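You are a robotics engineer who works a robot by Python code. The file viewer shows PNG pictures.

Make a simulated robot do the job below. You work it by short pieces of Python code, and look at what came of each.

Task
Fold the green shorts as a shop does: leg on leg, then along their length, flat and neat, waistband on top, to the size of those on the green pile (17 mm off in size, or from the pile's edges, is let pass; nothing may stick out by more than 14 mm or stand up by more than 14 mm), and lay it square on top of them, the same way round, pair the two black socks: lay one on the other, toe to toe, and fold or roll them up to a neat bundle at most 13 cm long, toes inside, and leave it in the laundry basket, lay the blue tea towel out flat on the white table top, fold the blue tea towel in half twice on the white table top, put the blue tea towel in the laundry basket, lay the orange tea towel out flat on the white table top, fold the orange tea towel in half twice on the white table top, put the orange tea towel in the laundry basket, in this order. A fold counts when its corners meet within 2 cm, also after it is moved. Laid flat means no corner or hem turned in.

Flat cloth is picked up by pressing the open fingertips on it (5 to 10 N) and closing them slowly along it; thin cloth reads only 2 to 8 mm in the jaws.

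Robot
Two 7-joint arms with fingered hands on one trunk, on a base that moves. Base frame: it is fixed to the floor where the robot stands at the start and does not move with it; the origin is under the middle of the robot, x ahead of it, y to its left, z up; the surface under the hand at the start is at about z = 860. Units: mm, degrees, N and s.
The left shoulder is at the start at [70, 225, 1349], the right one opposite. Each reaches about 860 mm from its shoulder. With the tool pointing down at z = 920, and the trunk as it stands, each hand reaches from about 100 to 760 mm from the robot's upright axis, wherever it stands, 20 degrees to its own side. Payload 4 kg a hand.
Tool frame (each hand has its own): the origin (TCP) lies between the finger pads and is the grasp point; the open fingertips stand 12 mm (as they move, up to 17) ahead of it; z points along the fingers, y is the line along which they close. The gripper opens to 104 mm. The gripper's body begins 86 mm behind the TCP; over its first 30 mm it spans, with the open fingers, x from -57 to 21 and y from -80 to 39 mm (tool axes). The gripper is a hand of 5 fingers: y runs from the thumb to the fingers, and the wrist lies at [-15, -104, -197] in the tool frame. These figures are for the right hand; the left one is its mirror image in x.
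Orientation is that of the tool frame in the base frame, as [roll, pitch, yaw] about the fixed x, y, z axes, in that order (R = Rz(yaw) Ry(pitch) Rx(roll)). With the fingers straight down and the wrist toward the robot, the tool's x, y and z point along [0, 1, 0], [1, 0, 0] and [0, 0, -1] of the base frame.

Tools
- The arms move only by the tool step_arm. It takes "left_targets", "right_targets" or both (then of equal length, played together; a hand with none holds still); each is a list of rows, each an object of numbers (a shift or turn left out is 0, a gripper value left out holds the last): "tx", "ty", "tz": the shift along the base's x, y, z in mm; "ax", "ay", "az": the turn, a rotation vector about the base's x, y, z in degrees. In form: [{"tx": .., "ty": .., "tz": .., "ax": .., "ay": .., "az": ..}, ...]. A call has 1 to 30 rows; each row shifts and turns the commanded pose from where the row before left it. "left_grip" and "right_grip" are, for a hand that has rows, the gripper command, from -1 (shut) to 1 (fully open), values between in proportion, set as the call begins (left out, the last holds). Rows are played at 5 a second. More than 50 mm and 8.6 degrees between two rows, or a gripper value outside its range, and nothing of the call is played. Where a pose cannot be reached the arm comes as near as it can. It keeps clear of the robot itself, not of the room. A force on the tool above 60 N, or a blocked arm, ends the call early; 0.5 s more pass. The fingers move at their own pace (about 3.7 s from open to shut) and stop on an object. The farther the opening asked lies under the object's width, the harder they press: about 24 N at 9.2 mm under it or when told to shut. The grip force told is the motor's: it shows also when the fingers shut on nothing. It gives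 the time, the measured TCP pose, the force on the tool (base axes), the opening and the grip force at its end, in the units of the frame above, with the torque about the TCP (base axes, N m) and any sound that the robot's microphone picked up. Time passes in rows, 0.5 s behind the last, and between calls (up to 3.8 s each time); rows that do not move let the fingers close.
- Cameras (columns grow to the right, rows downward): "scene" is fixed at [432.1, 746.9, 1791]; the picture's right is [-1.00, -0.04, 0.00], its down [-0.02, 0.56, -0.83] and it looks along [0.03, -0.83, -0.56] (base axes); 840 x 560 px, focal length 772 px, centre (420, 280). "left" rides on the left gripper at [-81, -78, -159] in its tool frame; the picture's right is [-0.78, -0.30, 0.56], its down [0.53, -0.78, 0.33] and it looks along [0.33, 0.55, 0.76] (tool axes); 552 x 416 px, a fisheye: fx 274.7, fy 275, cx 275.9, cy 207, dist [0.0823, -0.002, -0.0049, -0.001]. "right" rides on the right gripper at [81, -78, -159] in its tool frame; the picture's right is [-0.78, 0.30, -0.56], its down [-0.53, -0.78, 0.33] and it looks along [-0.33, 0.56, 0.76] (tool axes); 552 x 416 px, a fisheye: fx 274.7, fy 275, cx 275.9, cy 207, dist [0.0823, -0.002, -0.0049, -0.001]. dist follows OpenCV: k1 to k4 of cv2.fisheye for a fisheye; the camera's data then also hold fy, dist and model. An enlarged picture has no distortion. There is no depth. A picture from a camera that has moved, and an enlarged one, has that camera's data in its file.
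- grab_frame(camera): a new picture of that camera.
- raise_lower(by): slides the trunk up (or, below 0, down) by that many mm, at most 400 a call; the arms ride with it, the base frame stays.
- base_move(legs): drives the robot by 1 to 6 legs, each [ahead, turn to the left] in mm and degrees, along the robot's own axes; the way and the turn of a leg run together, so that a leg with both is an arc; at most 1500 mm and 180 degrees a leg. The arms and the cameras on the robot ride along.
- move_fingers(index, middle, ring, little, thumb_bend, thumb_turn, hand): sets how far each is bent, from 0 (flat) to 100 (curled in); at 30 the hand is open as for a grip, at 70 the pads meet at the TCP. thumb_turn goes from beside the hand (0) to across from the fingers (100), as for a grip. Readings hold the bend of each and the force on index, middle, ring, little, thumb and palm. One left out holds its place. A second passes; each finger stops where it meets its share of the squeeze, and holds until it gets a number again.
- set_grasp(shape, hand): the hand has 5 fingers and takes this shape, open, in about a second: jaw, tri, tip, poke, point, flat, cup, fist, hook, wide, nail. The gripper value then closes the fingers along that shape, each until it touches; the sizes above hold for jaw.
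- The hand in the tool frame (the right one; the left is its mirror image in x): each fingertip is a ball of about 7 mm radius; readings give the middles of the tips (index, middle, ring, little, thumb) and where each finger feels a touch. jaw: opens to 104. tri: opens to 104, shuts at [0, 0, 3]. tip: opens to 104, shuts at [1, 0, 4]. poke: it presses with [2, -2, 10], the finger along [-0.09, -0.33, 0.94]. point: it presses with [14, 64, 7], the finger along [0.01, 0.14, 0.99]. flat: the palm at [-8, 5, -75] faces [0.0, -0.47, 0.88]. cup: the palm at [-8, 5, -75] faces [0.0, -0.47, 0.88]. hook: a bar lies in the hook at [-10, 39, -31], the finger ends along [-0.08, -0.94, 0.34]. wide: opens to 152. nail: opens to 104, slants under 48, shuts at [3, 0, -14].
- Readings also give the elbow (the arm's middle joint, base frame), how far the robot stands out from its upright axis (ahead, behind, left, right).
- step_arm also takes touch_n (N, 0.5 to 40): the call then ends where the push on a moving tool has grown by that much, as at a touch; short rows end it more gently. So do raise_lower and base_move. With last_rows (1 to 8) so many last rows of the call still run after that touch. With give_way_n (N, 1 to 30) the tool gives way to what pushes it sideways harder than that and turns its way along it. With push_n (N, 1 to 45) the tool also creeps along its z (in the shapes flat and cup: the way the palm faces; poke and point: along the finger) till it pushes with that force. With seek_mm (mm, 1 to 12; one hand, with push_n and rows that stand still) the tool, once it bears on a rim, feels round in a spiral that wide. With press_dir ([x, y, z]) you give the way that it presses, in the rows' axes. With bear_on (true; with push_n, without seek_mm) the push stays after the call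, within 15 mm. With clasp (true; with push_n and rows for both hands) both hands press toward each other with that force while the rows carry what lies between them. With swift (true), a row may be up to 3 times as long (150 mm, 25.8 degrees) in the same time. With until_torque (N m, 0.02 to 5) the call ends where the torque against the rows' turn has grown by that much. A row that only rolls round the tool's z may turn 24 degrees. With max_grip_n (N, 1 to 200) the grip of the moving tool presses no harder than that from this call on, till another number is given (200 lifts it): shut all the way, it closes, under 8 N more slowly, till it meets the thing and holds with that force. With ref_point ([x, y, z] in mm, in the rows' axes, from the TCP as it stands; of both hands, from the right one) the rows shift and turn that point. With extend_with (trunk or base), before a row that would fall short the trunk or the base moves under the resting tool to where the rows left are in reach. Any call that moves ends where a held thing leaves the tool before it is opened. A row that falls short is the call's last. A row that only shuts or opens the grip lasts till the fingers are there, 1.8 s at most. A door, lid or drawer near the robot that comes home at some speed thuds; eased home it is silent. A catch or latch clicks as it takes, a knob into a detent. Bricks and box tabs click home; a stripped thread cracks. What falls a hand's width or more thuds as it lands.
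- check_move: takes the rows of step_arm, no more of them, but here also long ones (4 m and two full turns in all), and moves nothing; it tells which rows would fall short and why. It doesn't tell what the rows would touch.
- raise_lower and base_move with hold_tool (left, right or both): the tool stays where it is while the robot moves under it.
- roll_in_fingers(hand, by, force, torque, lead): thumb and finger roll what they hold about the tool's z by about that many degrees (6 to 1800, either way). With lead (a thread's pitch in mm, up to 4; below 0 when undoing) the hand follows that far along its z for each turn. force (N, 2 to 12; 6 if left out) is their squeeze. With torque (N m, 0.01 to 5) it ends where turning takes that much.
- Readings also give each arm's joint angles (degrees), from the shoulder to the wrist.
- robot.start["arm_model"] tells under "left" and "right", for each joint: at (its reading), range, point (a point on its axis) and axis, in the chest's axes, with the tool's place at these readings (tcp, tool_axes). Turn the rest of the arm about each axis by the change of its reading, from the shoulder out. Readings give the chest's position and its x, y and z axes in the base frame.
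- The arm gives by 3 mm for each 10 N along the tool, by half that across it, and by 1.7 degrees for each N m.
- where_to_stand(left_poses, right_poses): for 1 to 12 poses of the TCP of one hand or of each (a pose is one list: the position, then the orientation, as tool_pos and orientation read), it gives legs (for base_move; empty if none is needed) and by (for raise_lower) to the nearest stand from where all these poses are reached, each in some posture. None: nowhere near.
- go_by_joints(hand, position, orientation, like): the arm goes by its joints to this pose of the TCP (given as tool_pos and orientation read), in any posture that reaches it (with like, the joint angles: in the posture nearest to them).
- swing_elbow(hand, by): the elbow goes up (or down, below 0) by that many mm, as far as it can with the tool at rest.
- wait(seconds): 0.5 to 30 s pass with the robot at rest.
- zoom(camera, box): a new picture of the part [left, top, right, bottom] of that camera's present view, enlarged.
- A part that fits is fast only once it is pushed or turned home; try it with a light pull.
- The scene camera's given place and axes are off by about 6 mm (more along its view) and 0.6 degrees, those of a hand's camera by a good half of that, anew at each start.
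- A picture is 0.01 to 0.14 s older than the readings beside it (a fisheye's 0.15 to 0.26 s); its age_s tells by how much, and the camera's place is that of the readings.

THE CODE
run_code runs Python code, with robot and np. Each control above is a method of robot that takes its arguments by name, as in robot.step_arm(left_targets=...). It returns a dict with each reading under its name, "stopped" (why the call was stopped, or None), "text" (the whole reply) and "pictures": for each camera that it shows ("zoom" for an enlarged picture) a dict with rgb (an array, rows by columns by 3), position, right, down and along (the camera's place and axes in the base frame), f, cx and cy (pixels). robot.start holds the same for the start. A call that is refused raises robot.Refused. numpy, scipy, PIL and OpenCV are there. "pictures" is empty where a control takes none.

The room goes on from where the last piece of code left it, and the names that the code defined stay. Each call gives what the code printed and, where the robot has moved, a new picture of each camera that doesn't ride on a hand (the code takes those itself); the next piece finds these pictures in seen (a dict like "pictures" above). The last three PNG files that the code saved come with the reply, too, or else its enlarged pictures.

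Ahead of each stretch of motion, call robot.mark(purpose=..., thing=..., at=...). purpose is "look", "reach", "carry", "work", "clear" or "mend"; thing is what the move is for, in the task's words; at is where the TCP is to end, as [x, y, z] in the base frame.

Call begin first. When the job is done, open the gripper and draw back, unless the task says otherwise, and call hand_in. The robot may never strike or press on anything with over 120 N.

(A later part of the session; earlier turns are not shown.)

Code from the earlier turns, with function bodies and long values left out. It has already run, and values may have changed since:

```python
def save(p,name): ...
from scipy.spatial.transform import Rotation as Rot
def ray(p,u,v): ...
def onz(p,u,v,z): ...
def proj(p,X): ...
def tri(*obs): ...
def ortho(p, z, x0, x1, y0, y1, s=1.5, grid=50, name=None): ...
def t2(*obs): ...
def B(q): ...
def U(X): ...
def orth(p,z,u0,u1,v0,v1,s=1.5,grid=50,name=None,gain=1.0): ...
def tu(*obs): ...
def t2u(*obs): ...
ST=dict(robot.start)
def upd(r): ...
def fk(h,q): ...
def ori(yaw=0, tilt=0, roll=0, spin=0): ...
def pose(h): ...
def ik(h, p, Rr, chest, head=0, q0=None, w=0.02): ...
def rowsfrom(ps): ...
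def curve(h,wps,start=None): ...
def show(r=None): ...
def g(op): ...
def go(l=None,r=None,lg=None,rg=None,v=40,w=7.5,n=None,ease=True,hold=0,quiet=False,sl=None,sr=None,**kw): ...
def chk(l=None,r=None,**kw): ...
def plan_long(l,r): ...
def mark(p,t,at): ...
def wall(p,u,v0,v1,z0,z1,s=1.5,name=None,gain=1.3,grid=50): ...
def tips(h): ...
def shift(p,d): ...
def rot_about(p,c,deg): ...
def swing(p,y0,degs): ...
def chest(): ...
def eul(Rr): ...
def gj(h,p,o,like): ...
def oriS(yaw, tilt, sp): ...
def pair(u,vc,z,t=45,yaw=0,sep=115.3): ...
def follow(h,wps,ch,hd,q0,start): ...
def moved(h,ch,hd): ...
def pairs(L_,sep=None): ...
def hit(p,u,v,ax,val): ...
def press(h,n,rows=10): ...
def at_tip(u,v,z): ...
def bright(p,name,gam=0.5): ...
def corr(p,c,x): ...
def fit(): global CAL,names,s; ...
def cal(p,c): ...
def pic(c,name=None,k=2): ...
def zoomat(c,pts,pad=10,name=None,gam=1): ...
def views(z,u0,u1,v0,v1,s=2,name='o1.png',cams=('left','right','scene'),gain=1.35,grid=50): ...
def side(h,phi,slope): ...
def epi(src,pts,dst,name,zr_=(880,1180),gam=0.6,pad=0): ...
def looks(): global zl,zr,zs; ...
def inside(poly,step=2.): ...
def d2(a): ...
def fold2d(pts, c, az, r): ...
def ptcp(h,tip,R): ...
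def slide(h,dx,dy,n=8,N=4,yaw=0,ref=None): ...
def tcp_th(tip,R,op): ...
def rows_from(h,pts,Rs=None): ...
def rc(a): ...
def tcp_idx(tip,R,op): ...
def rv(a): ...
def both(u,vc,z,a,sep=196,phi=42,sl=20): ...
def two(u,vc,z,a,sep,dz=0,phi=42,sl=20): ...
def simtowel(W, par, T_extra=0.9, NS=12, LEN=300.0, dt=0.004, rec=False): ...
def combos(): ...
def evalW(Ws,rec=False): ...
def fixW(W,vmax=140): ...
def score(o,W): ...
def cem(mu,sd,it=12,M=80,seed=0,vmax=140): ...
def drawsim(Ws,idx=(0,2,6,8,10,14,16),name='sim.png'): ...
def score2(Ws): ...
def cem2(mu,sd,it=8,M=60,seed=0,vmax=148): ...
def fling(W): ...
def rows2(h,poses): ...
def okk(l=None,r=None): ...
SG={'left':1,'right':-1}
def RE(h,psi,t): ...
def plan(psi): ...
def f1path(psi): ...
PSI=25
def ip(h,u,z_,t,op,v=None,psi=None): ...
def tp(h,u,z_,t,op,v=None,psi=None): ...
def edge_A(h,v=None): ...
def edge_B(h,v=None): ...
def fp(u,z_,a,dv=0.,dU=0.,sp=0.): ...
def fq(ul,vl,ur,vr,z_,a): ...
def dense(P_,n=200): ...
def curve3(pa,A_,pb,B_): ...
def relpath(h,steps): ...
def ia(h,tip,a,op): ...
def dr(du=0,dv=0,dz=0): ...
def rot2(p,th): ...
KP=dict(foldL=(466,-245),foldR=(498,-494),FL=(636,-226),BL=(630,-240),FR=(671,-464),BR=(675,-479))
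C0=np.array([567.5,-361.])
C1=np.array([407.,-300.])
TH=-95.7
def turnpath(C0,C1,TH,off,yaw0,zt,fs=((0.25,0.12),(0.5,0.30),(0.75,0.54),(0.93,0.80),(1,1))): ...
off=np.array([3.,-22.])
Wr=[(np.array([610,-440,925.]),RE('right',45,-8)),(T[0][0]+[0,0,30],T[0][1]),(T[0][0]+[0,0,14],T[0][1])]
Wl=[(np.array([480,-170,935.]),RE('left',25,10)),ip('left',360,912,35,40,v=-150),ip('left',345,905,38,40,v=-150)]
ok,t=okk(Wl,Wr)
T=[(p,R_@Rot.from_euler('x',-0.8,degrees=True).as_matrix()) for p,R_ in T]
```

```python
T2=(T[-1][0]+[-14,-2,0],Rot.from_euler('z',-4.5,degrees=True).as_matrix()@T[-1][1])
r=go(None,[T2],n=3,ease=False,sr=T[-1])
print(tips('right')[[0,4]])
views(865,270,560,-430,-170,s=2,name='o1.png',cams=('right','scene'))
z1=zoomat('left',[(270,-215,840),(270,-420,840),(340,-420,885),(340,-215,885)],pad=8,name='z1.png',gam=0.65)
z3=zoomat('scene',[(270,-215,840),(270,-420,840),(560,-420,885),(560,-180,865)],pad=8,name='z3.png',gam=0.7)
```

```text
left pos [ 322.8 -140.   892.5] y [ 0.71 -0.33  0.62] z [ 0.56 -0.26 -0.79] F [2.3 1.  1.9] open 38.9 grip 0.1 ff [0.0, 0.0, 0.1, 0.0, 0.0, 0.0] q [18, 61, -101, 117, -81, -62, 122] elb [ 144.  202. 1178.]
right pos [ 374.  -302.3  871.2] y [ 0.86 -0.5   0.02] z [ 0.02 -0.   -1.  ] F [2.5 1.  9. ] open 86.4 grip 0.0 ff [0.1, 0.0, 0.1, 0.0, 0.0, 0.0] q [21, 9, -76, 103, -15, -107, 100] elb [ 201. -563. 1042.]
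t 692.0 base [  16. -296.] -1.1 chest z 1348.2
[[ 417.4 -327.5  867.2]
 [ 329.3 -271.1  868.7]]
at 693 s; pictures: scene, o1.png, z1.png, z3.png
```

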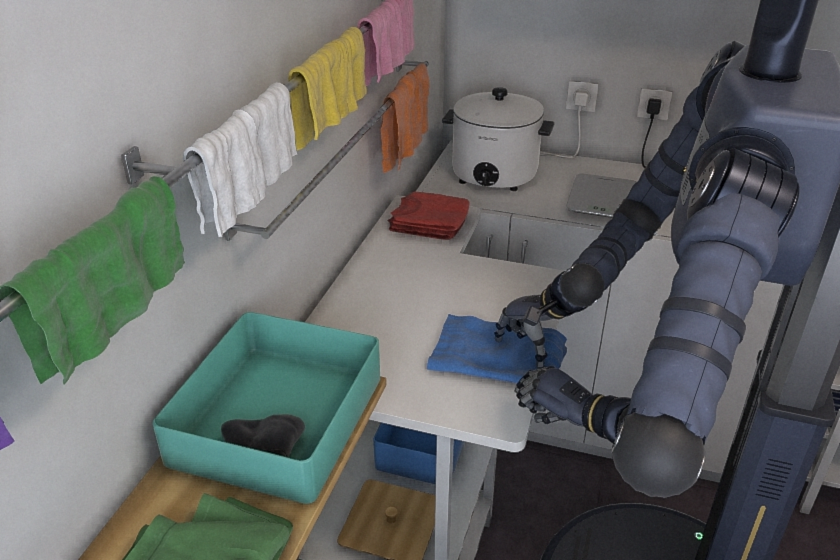

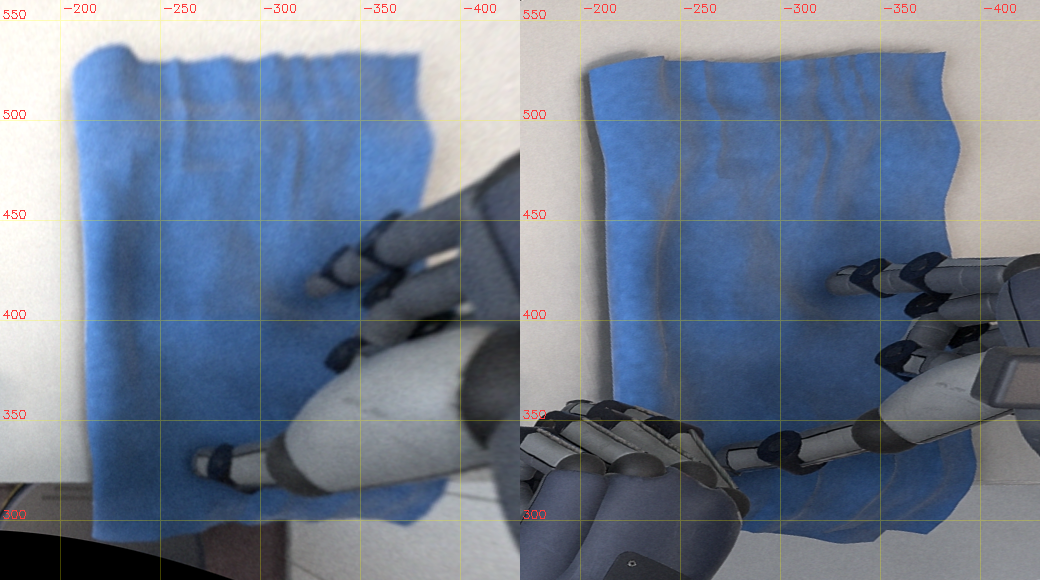

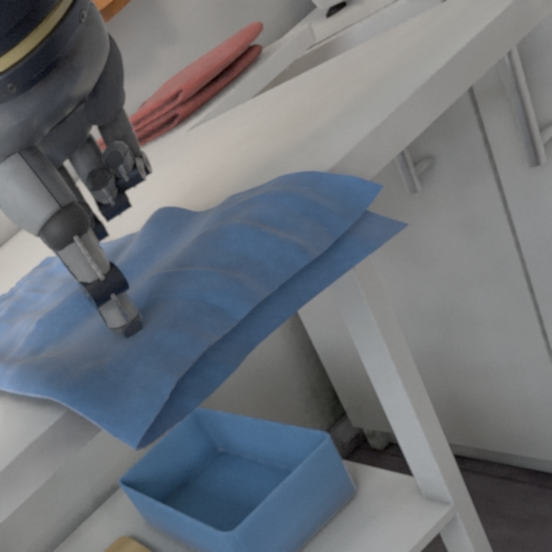

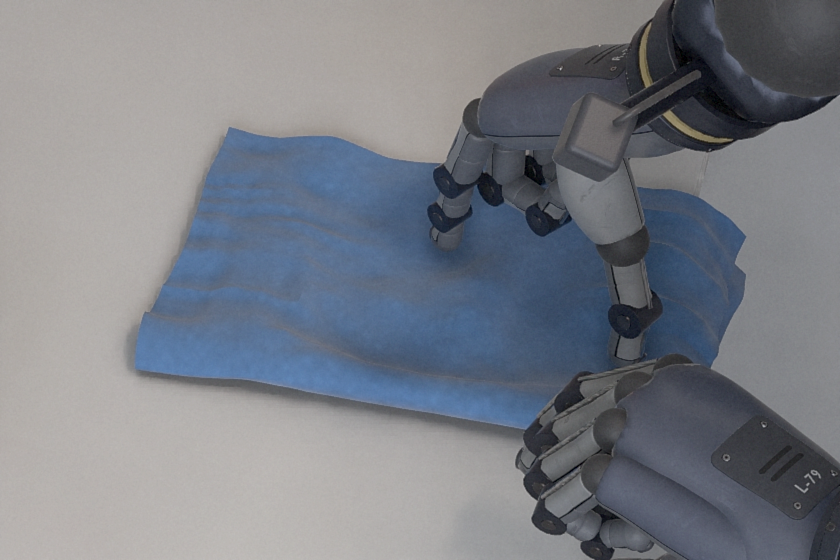

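```python
pr=pic('right')
print('FR',tu((z1,383,186),(z3,746,237)),'BR',tu((z1,407,225),(z3,746,276)))
print('foldR',[hit(z1,139,449,1,v).tolist() for v in (-214,-218,-222)])
print('FL',hit(z3,230,127,2,866),'foldL',hit(z3,137,368,2,866))
VV={'left':-238,'right':-374}
for h in SG: print(h,[w_[0].round() for w_ in edge_A(h)])
Wr=[(T2[0]+[-3,-3,22],T2[1]),(np.array([335,-365,905.]),RE('right',10,20)),tp('right',268,850,42,46,v=-395),tp('right',280,815,56,50,v=-385),tp('right',306.5,816,66,50,v=-376)]
Wl=[pose('left'),ip('left',340,905,38,46,v=-195),tp('left',268,850,42,46,v=-217),tp('left',280,815,56,50,v=-227),tp('left',306.5,816,66,50,v=-236)]
ok,t=okk(Wl,Wr); print(ok,t[:400] if not ok else '')
_,pp=plan(Wl,Wr,v=20,w=6.5)
for h in SG:
    print(h,[ (np.round(p+R_@[0,31,4]).astype(int)[[0,2]].tolist(),np.round(p+R_@[0,-32,2]).astype(int)[[0,2]].tolist()) for p,R_ in pp[h]])
```

```text
FR (array([ 294.2, -393. ,  848.5]), [1.5, 1.5]) BR (array([ 291.8, -393.6,  825.9]), [1.6, 1.6])
foldR [[277.0, -214.0, 851.0], [285.0, -218.0, 844.0], [292.0, -222.0, 837.0]]
FL [ 533. -381.  866.] foldL [ 524. -204.  866.]
left [array([ 302., -227.,  852.]), array([ 305., -232.,  849.]), array([ 315., -240.,  852.])]
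right [array([ 302., -385.,  852.]), array([ 305., -380.,  849.]), array([ 315., -372.,  852.])]
True 
left [([347, 908], [301, 871]), ([347, 908], [301, 871]), ([347, 908], [301, 871]), ([347, 908], [301, 871]), ([346, 908], [300, 871]), ([346, 908], [299, 871]), ([345, 907], [298, 870]), ([343, 907], [297, 870]), ([342, 906], [296, 869]), ([339, 905], [293, 868]), ([331, 903], [285, 865]), ([320, 899], [276, 860]), ([312, 894], [268, 853]), ([310, 887], [268, 844]), ([311, 872], [274, 824]), ([315, 867], [282, 815]), ([325, 870], [297, 815]), ([332, 873], [307, 816])]
right [([401, 868], [346, 869]), ([399, 878], [344, 879]), ([395, 888], [340, 888]), ([392, 894], [334, 891]), ([389, 899], [329, 893]), ([385, 903], [324, 894]), ([381, 906], [319, 894]), ([375, 909], [314, 894]), ([369, 911], [309, 893]), ([360, 912], [302, 890]), ([344, 910], [290, 882]), ([327, 903], [276, 870]), ([314, 895], [268, 857]), ([310, 886], [268, 843]), ([311, 871], [274, 824]), ([315, 867], [282, 815]), ([325, 870], [297, 815]), ([332, 873], [307, 816])]
at 696 s; pictures: scene
```

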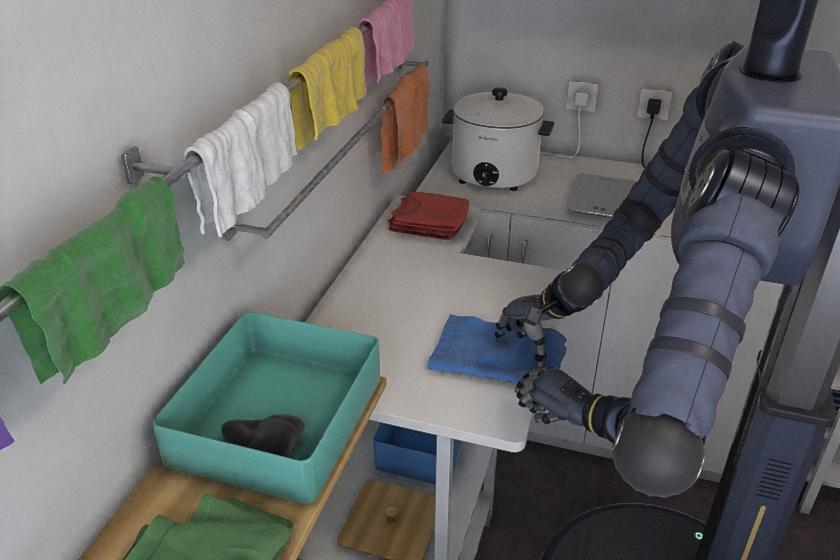

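```python
VV={'left':-237,'right':-375}
def under(h,op=62,zt=811):
    s=SG[h]; v=VV[h]
    return [tp(h,266,848,42,op,v=v+s*22),tp(h,274,zt+2,58,op,v=v+s*14),tp(h,290,zt-2,64,op,v=v+s*7),tp(h,306.5,zt,66,op,v=v+s*2)]
Wr=[(T2[0]+[-3,-3,24],T2[1]),(np.array([335,-365,905.]),RE('right',10,20))]+under('right')
Wl=[pose('left'),ip('left',345,908,38,62,v=-195)]+under('left')
Bq={h:[tp(h,306.5,858.5,62,0,v=VV[h]+SG[h]*1)] for h in SG}
ok,t=okk(Wl+Bq['left'],Wr+Bq['right']); print(ok,t[:400] if not ok else '')
if ok:
    mark('reach','blue tea towel',Bq['right'][0][0])
    # lift first with the spread kept, then narrow on the way
    r=go(None,[Wr[0]],n=2,ease=False,quiet=True)
    r=go(Wl[1:],Wr[1:],lg=g(62),rg=g(62),v=20,w=6.5)
    print(tips('left')[[0,4]],tips('right')[[0,4]])
    z1=zoomat('left',[(285,-210,810),(285,-400,810),(320,-210,890),(320,-400,890)],pad=8,name='z1.png',gam=0.6)
    z2=zoomat('right',[(285,-210,810),(285,-400,810),(320,-210,890),(320,-400,890)],pad=8,name='z2.png',gam=0.6)
    z3=zoomat('scene',[(270,-215,810),(270,-420,840),(560,-420,885),(560,-180,865)],pad=8,name='z3.png',gam=0.7)
```

```text
True 
left pos [ 319.9 -241.6  846.8] y [ 0.37 -0.17  0.92] z [ 0.83 -0.39 -0.4 ] F [1.2 3.4 0. ] open 61.1 grip 0.0 ff [0.0, 0.0, 0.1, 0.0, 0.0, 0.0] q [11, 31, -102, 78, -106, -86, 137] elb [ 145.   75. 1060.]
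right pos [ 318.6 -370.9  846.7] y [0.38 0.17 0.91] z [ 0.83  0.39 -0.41] F [0.6 2.6 3.5] open 63.4 grip 0.1 ff [0.0, 0.1, 0.0, 0.0, 0.0, 0.1] q [18, 31, -112, 79, -100, -90, 137] elb [ 161. -680. 1067.]
t 702.5 base [  16. -296.] -1.1 chest z 1348.9
[[ 337.1 -248.9  880.2]
 [ 308.5 -236.5  811.7]] [[ 336.1 -363.2  879.6]
 [ 306.8 -376.8  810.5]]
at 703 s; pictures: scene, z1.png, z2.png, z3.png
```

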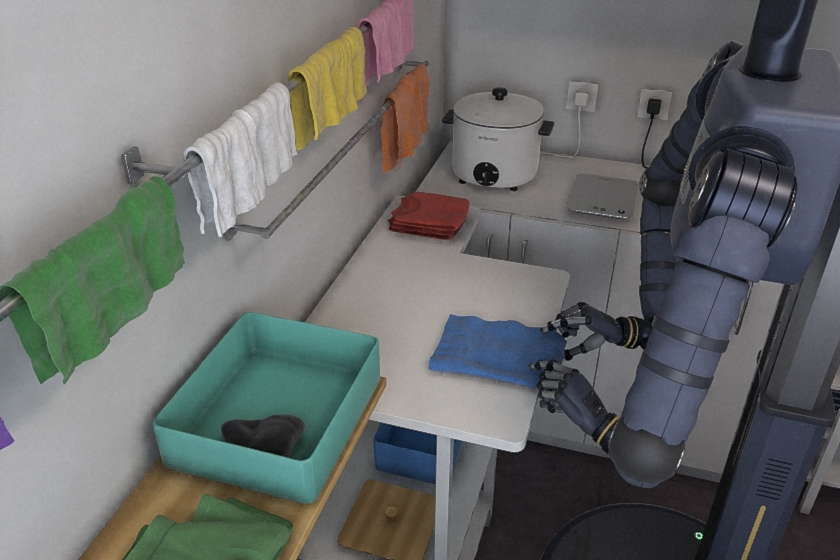

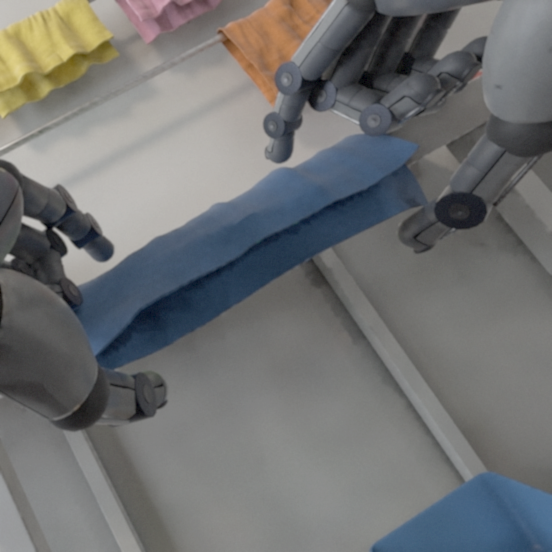

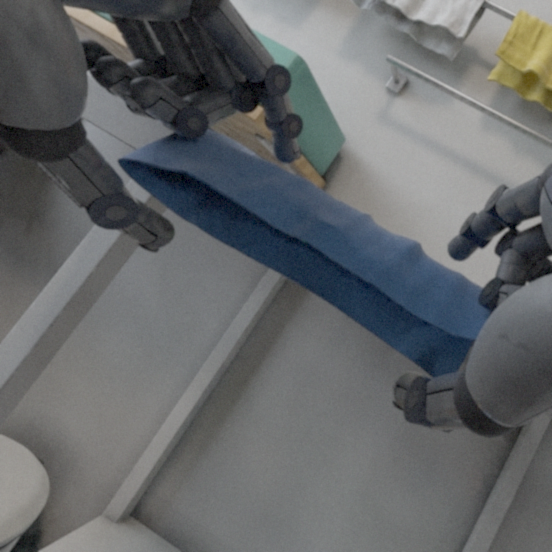

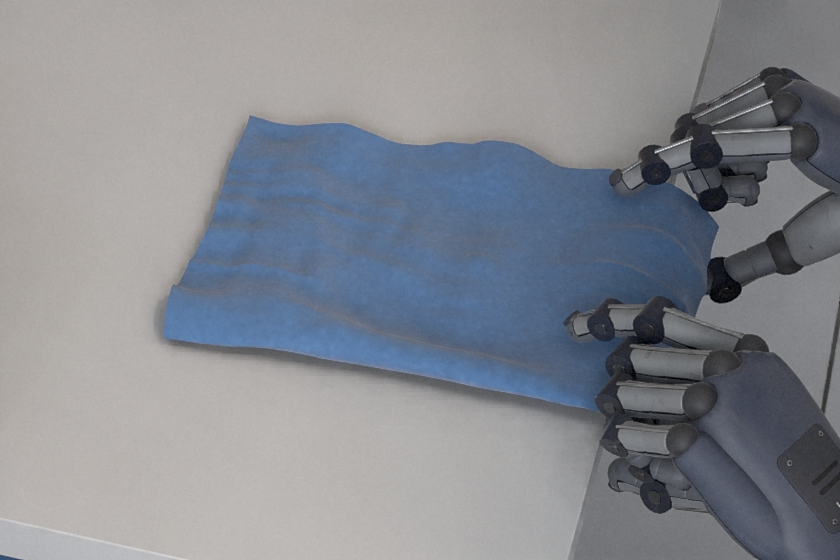

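```python
E=curve3(z1,[(110,368),(160,350),(230,312),(305,262),(370,229)],z2,[(119,161),(150,195),(200,232),(270,268),(340,308),(400,352),(435,378)])
print(np.round(E))
E=curve3(z1,[(110,345),(160,300),(230,262),(305,220),(370,185)],z2,[(119,161),(180,173),(230,198),(300,240),(350,275),(420,315),(480,340)])
print(np.round(E))
print('FR',tu((z1,418,146),(z3,718,228)),'BR',hit(z1,427,203,1,-393))
print('foldR',tu((z1,96,357),(z2,119,161)))
```

```text
[[ 300. -227.  827.]
 [ 312. -249.  822.]
 [ 483. -328.  804.]
 [ 344. -343.  820.]
 [ 328. -374.  819.]]
[[ 288. -232.  835.]
 [ 364. -267.  841.]
 [ 243. -276.  839.]
 [ 221. -291.  839.]
 [ 207. -300.  838.]]
FR (array([ 293.9, -393.7,  842.1]), [0.4, 0.4]) BR [ 310. -393.  817.]
foldR (array([ 283.7, -225.2,  833. ]), [1.0, 1.0])
at 703 s; pictures: none, as the robot has not moved
```

```python
def scoop(h):
    s=SG[h]; v=VV[h]+s*2
    return [tp(h,309,805,71,62,v=v),tp(h,303,814,72,58,v=v),tp(h,294,826,72,52,v=v),tp(h,289,838,70,46,v=v)]
ok,t=okk(scoop('left'),scoop('right')); print(ok,t[:400] if not ok else '')
if ok:
    r=go(scoop('left'),scoop('right'),lg=g(46),rg=g(46),n=7,ease=False)
    print(tips('left')[[0,4]],tips('right')[[0,4]])
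    z1=zoomat('left',[(275,-210,820),(275,-400,820),(320,-210,890),(320,-400,890)],pad=8,name='z1.png',gam=0.6)
    z2=zoomat('right',[(275,-210,820),(275,-400,820),(320,-210,890),(320,-400,890)],pad=8,name='z2.png',gam=0.6)
    z3=zoomat('scene',[(260,-215,810),(260,-420,840),(400,-420,885),(400,-200,865)],pad=8,name='z3.png',gam=0.7)
```

```text
True 
STOPPED: stopped in row 7 (right hand): the held thing left the tool; the commanded pose is now the measured one
left pos [ 296.8 -238.5  867.1] y [ 0.31 -0.15  0.94] z [ 0.85 -0.4  -0.34] F [ 3.1  2.1 -0.6] open 46.1 grip 0.0 ff [0.0, 0.1, 0.1, 0.0, 0.1, 0.0] q [10, 32, -102, 80, -110, -90, 135] elb [ 136.   80. 1061.]
right pos [ 296.7 -372.4  867.5] y [0.3  0.14 0.94] z [ 0.85  0.4  -0.34] F [0.5 3.2 2.8] open 39.7 grip 0.1 ff [0.1, 0.1, 0.1, 0.0, 0.1, 0.0] q [16, 31, -112, 80, -104, -94, 135] elb [ 152. -682. 1066.]
t 704.5 base [  16. -296.] -1.1 chest z 1348.8
[[ 309.6 -244.3  893.8]
 [ 289.7 -235.4  837. ]] [[ 309.7 -366.9  894.3]
 [ 290.3 -374.7  838.4]]
at 705 s; pictures: scene, z1.png, z2.png, z3.png
```

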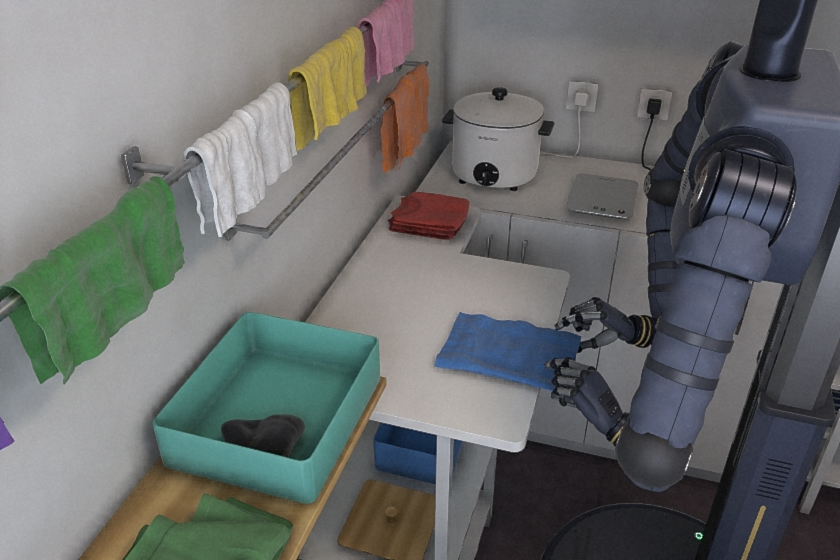

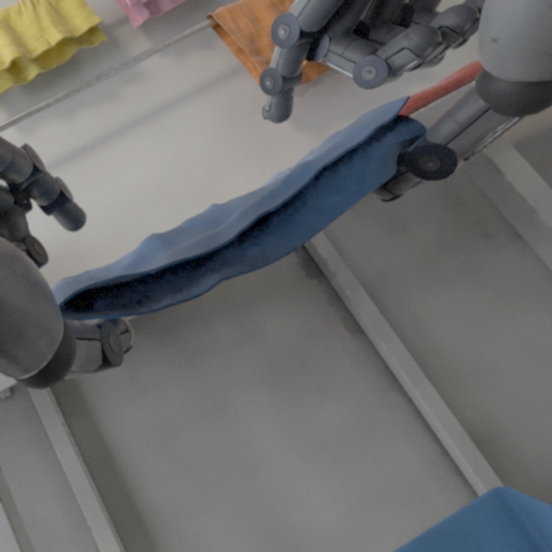

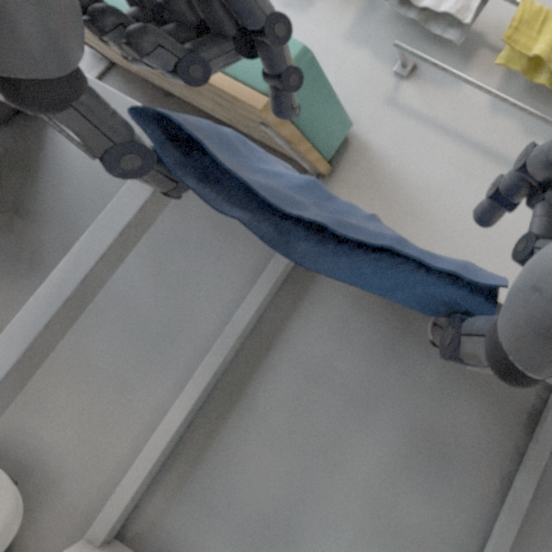

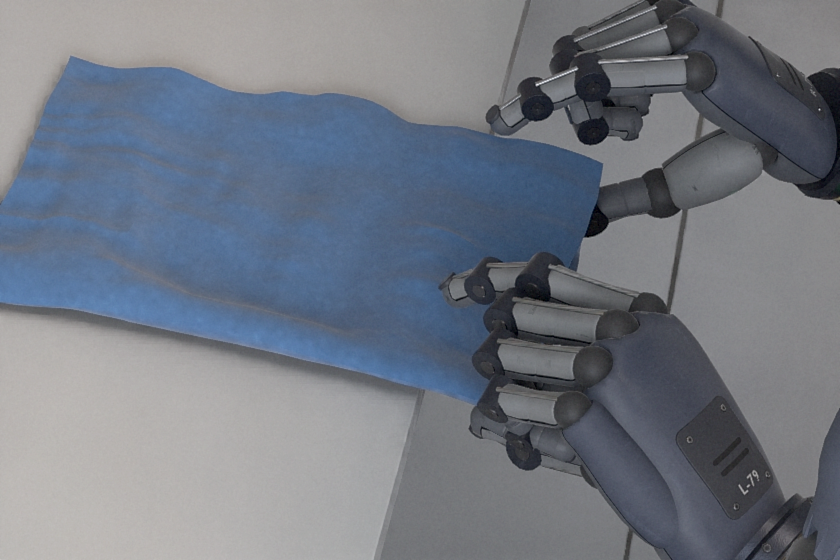

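```python
print('FR',tu((z1,408,97),(z3,602,163),(z2,507,288)))
print('foldR',hit(z2,128,107,1,-222),hit(z2,128,107,1,-226))
print('FL',hit(z3,71,56,2,866))
z4=zoomat('left',[(255,-360,830),(255,-400,870),(310,-360,830),(310,-400,880)],pad=10,name='z1.png',gam=0.5)
z5=zoomat('right',[(255,-215,830),(255,-260,870),(310,-260,830),(310,-215,880)],pad=10,name='z2.png',gam=0.5)
z6=zoomat('right',[(260,-350,830),(260,-400,870),(310,-350,830),(310,-400,880)],pad=10,name='z3.png',gam=0.5)
```

```text
FR (array([ 268.7, -390.7,  863.6]), [1.0, 1.4, 0.7])
foldR [ 263. -222.  854.] [ 259. -226.  854.]
FL [ 514. -395.  866.]
at 705 s; pictures: z1.png, z2.png, z3.png
```

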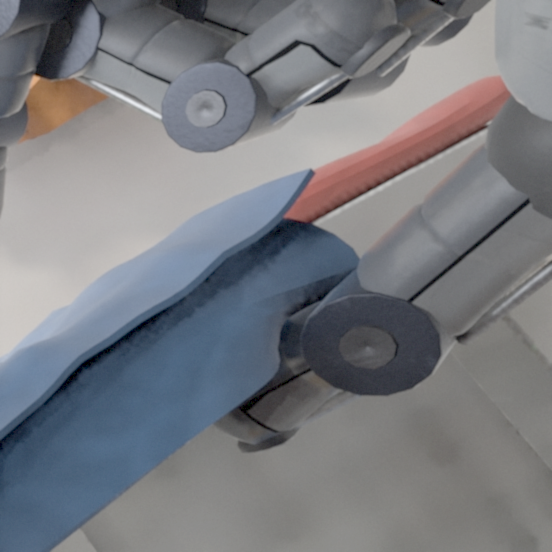

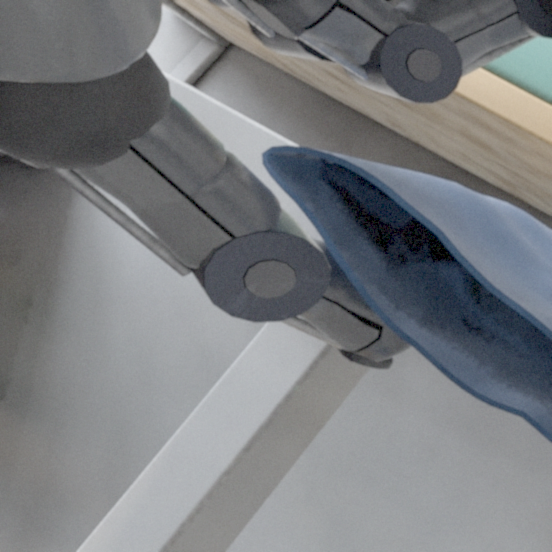

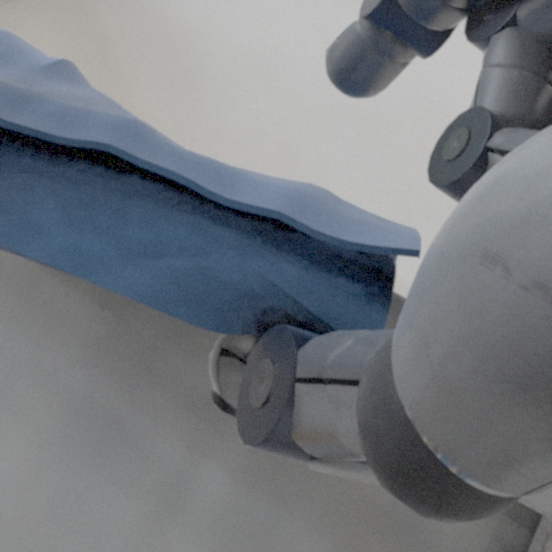

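```python
Wl=[tp('left',287,843,68,28,v=-238),tp('left',284,850,66,10,v=-239),tp('left',283,854,64,0,v=-240)]
Wr=[tp('right',281,839,72,40,v=-375),tp('right',272,844,74,40,v=-375),tp('right',268,852,76,40,v=-374)]
ok,t=okk(Wl,Wr); print(ok,t[:400] if not ok else '')
if ok:
    r=go(Wl,Wr,lg=-1,rg=g(42),n=9,ease=False,hold=2,max_grip_n=15)
    print(tips('left')[[0,4]],tips('right')[[0,4]])
    z1=zoomat('left',[(245,-350,830),(245,-400,870),(310,-350,830),(310,-400,880)],pad=10,name='z1.png',gam=0.5)
    z2=zoomat('right',[(250,-210,830),(250,-400,830),(310,-210,890),(310,-400,890)],pad=8,name='z2.png',gam=0.55)
    z3=zoomat('scene',[(240,-215,810),(240,-420,840),(540,-420,885),(540,-200,865)],pad=8,name='z3.png',gam=0.7)
```

```text
True 
left pos [ 284.5 -240.8  861.7] y [ 0.39 -0.18  0.9 ] z [ 0.82 -0.38 -0.44] F [4.6 2.3 1.1] open 0.0 grip 15.4 ff [0.0, 0.1, 0.0, 0.0, 0.0, 0.0] q [8, 34, -103, 85, -106, -86, 132] elb [ 130.   90. 1066.]
right pos [ 272.3 -371.7  878.9] y [0.22 0.1  0.97] z [ 0.88  0.41 -0.25] F [0.2 3.8 3.1] open 40.5 grip 0.1 ff [0.0, 0.0, 0.1, 0.0, 0.0, 0.1] q [14, 30, -112, 77, -109, -100, 135] elb [ 140. -674. 1059.]
t 707.4 base [  16. -296.] -1.1 chest z 1348.8
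[[ 288.6 -244.8  864.6]
 [ 284.4 -240.2  853. ]] [[ 282.3 -367.3  905.1]
 [ 268.2 -374.   850.5]]
at 707 s; pictures: scene, z1.png, z2.png, z3.png
```

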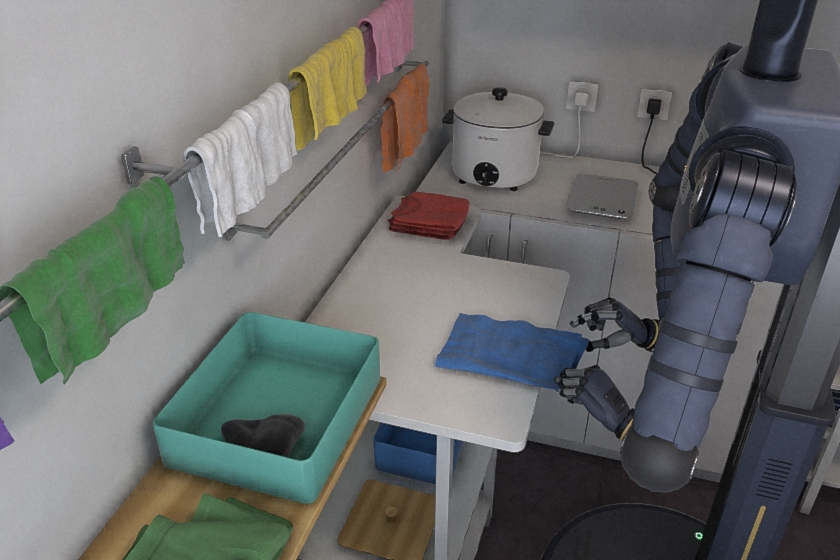

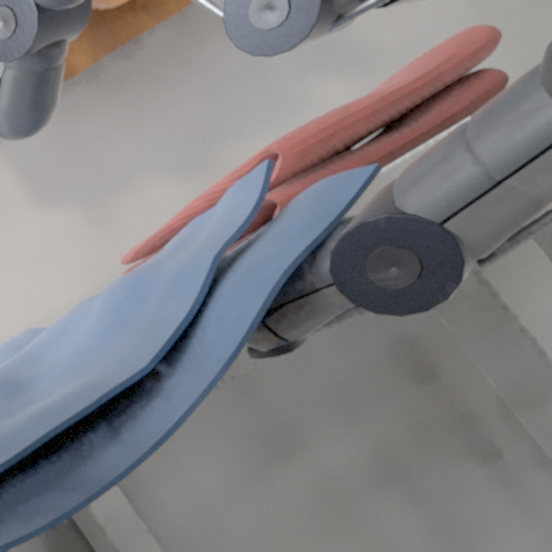

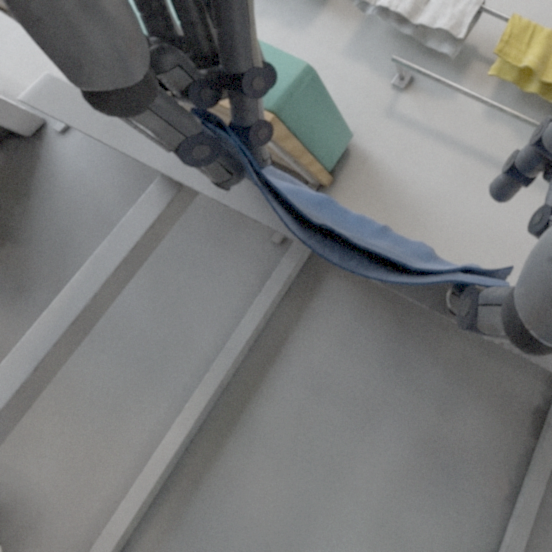

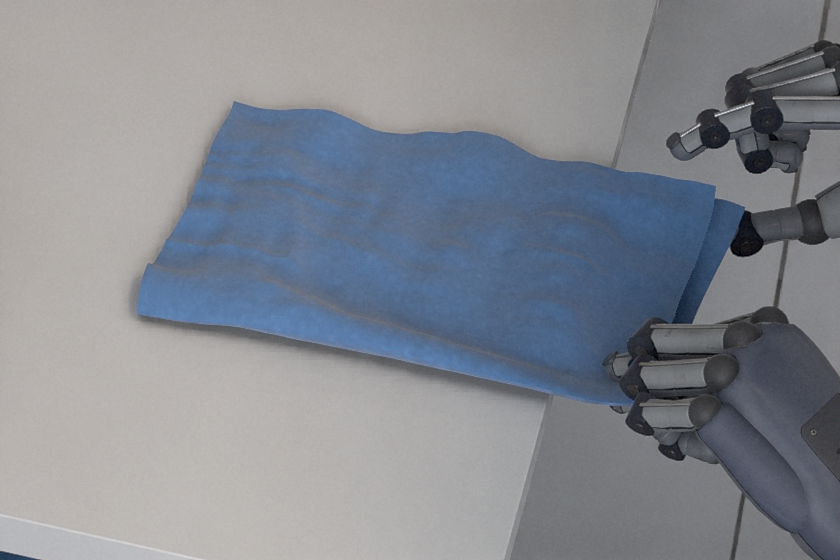

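```python
Wr=[tp('right',275,851,70,30,v=-374),tp('right',282,852,66,20,v=-374)]
r=go(None,Wr,rg=g(20),n=5,ease=False)
print(tips('right')[[0,4]])
z1=zoomat('left',[(245,-350,830),(245,-400,870),(310,-350,830),(310,-400,880)],pad=10,name='z1.png',gam=0.5)
z3=zoomat('scene',[(240,-300,840),(240,-420,840),(360,-420,885),(360,-300,865)],pad=8,name='z3.png',gam=0.7)
```

```text
left pos [ 284.4 -241.   861.7] y [ 0.39 -0.18  0.9 ] z [ 0.82 -0.38 -0.44] F [4.6 2.2 1. ] open 0.0 grip 14.8 ff [0.1, 0.0, 0.0, 0.0, 0.0, 0.0] q [8, 34, -103, 85, -106, -86, 132] elb [ 130.   90. 1066.]
right pos [ 286.6 -372.   868.9] y [0.37 0.17 0.91] z [ 0.83  0.39 -0.41] F [-0.4  2.5  2.9] open 19.8 grip 0.0 ff [0.0, 0.0, 0.0, 0.0, 0.0, 0.0] q [15, 33, -112, 85, -103, -91, 132] elb [ 147. -694. 1072.]
t 709.0 base [  16. -296.] -1.1 chest z 1348.8
[[ 296.1 -367.3  882.3]
 [ 282.8 -373.2  850.9]]
at 709 s; pictures: scene, z1.png, z3.png
```

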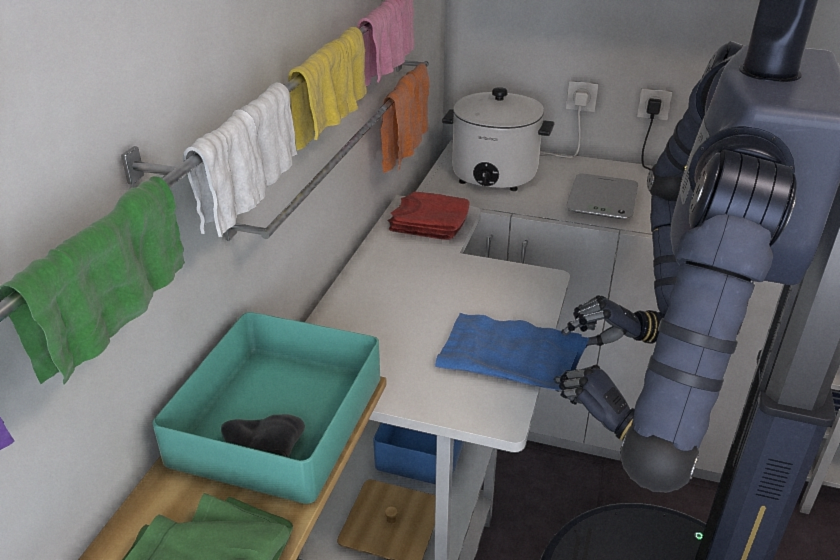

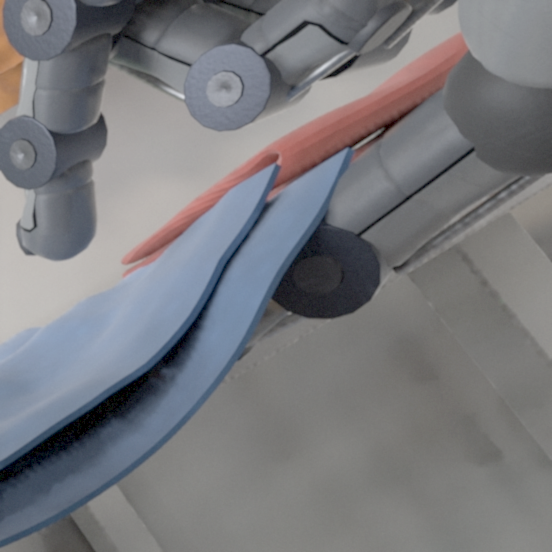

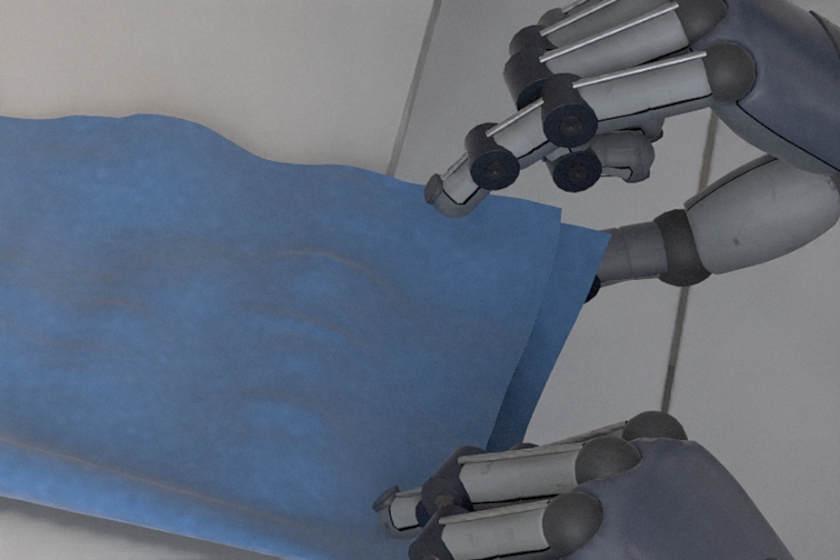

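```python
r=go(None,[tp('right',283,854,64,0,v=-374)],rg=-1,n=4,ease=False,hold=3,max_grip_n=15)
print(tips('left')[[0,4]],tips('right')[[0,4]])
z1=zoomat('left',[(245,-350,830),(245,-400,870),(310,-350,830),(310,-400,880)],pad=10,name='z1.png',gam=0.5)
z2=zoomat('right',[(250,-210,840),(250,-260,840),(310,-210,890),(310,-260,890)],pad=8,name='z2.png',gam=0.55)
z3=zoomat('scene',[(240,-215,840),(240,-420,840),(530,-420,885),(530,-200,865)],pad=6,name='z3.png',gam=0.7)
```

```text
left pos [ 284.5 -240.9  861.7] y [ 0.39 -0.18  0.9 ] z [ 0.82 -0.38 -0.44] F [4.6 2.3 1.1] open 0.0 grip 15.0 ff [0.0, 0.0, 0.0, 0.0, 0.1, 0.1] q [8, 34, -103, 85, -106, -86, 132] elb [ 130.   90. 1066.]
right pos [ 284.6 -373.4  861.6] y [0.39 0.18 0.9 ] z [ 0.82  0.38 -0.44] F [-0.7  2.9  3.6] open 0.0 grip 14.7 ff [0.1, 0.1, 0.1, 0.1, 0.0, 0.0] q [15, 34, -112, 85, -102, -90, 132] elb [ 146. -694. 1072.]
t 710.9 base [  16. -296.] -1.1 chest z 1348.8
[[ 288.6 -244.9  864.6]
 [ 284.4 -240.3  853. ]] [[ 289.2 -369.1  864.8]
 [ 285.1 -373.4  853.2]]
at 711 s; pictures: scene, z1.png, z2.png, z3.png
```

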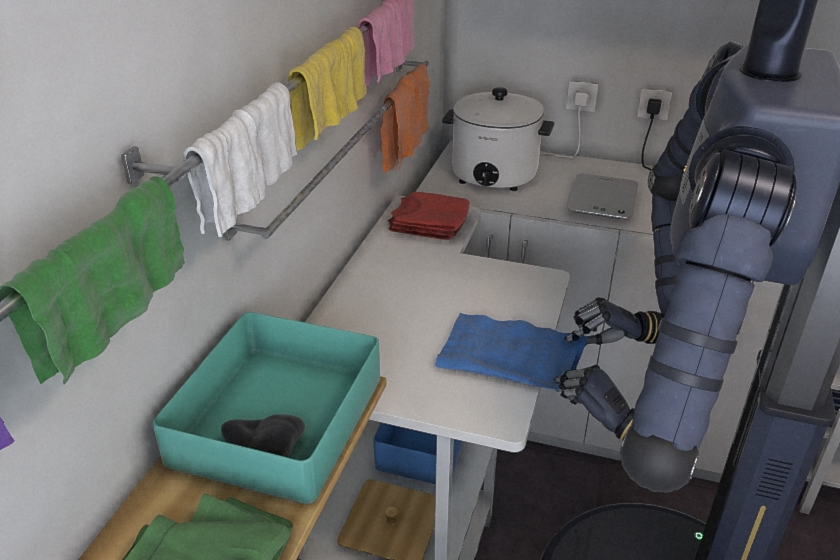

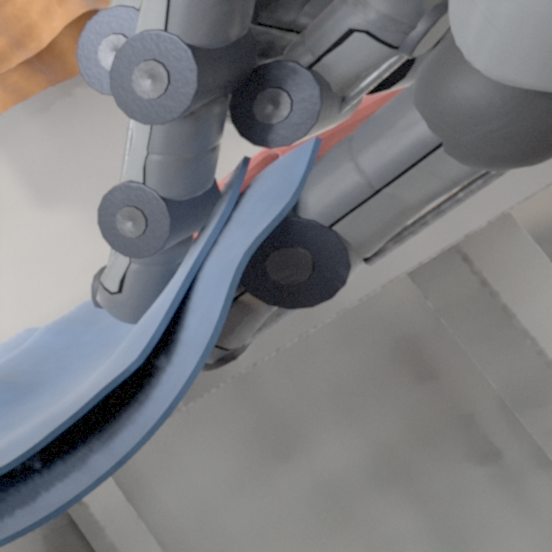

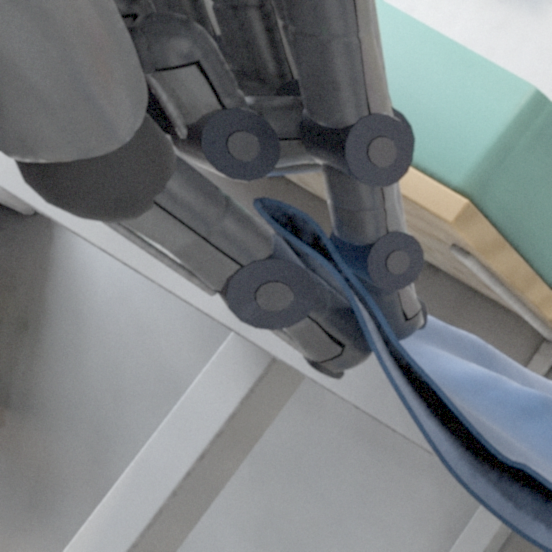

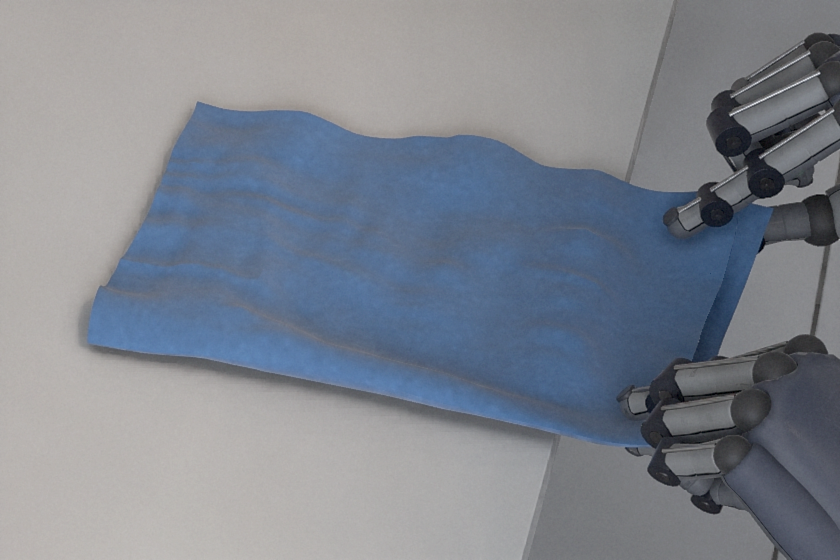

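```python
print('FL',hit(z3,197,102,2,866),hit(z3,197,102,2,869),'foldL',hit(z3,88,344,2,866))
print('FR',tu((z1,246,158),(z3,740,207)),'BR',tu((z1,318,139),(z3,773,207)))
RG={h:RE(h,PSI,64) for h in SG}
wp=[fq(296,-240.5,296,-373.8,880,6),fq(335,-240,335,-374.5,922,30),fq(374,-239.5,372,-375,958,58),fq(398,-239,395,-375.5,952,70),fq(442,-239,438,-375.5,915,90)]
fin=[fq(470,-239,466,-375.5,888,100)]
Wl=[w_[0] for w_ in wp]; Wr=[w_[1] for w_ in wp]
ok,t=okk(Wl+[fin[0][0]],Wr+[fin[0][1]]); print(ok,t[:300] if not ok else '')
if ok:
    mark('work','blue tea towel',(466,-375,888))
    r=go(Wl,Wr,v=18,w=6)
    views(866,340,560,-420,-190,s=2.5,name='o1.png')
    z2=zoomat('left',[(370,-400,860),(530,-400,860),(460,-400,950),(380,-340,860)],pad=10,name='z2.png',gam=0.6)
    z3=zoomat('scene',[(360,-210,860),(530,-210,860),(450,-260,950)],pad=10,name='z3.png',gam=0.7)
```

```text
FL [ 513. -392.  866.] [ 512. -388.  869.] foldL [ 512. -215.  866.]
FR (array([ 267.8, -384.3,  871.3]), [1.0, 1.0]) BR (array([ 255.5, -388.4,  868.8]), [1.4, 1.4])
True 
left pos [ 442.5 -238.7  914.7] y [ 0.9  -0.19 -0.4 ] z [-0.44 -0.38 -0.81] F [-1.  -0.1  1.5] open 0.0 grip 14.9 ff [0.0, 0.1, 0.0, 0.0, 0.0, 0.1] q [58, 43, -93, 104, 59, -46, 70] elb [ 308.  132. 1214.]
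right pos [ 438.8 -375.5  914.6] y [ 0.9   0.19 -0.39] z [-0.44  0.38 -0.82] F [0.4 2.7 0.5] open 0.0 grip 14.6 ff [0.0, 0.0, 0.1, 0.0, 0.0, 0.0] q [72, 41, -111, 104, 62, -36, 75] elb [ 323. -733. 1260.]
t 714.8 base [  16. -296.] -1.1 chest z 1348.8
at 715 s; pictures: scene, o1.png, z2.png, z3.png
```

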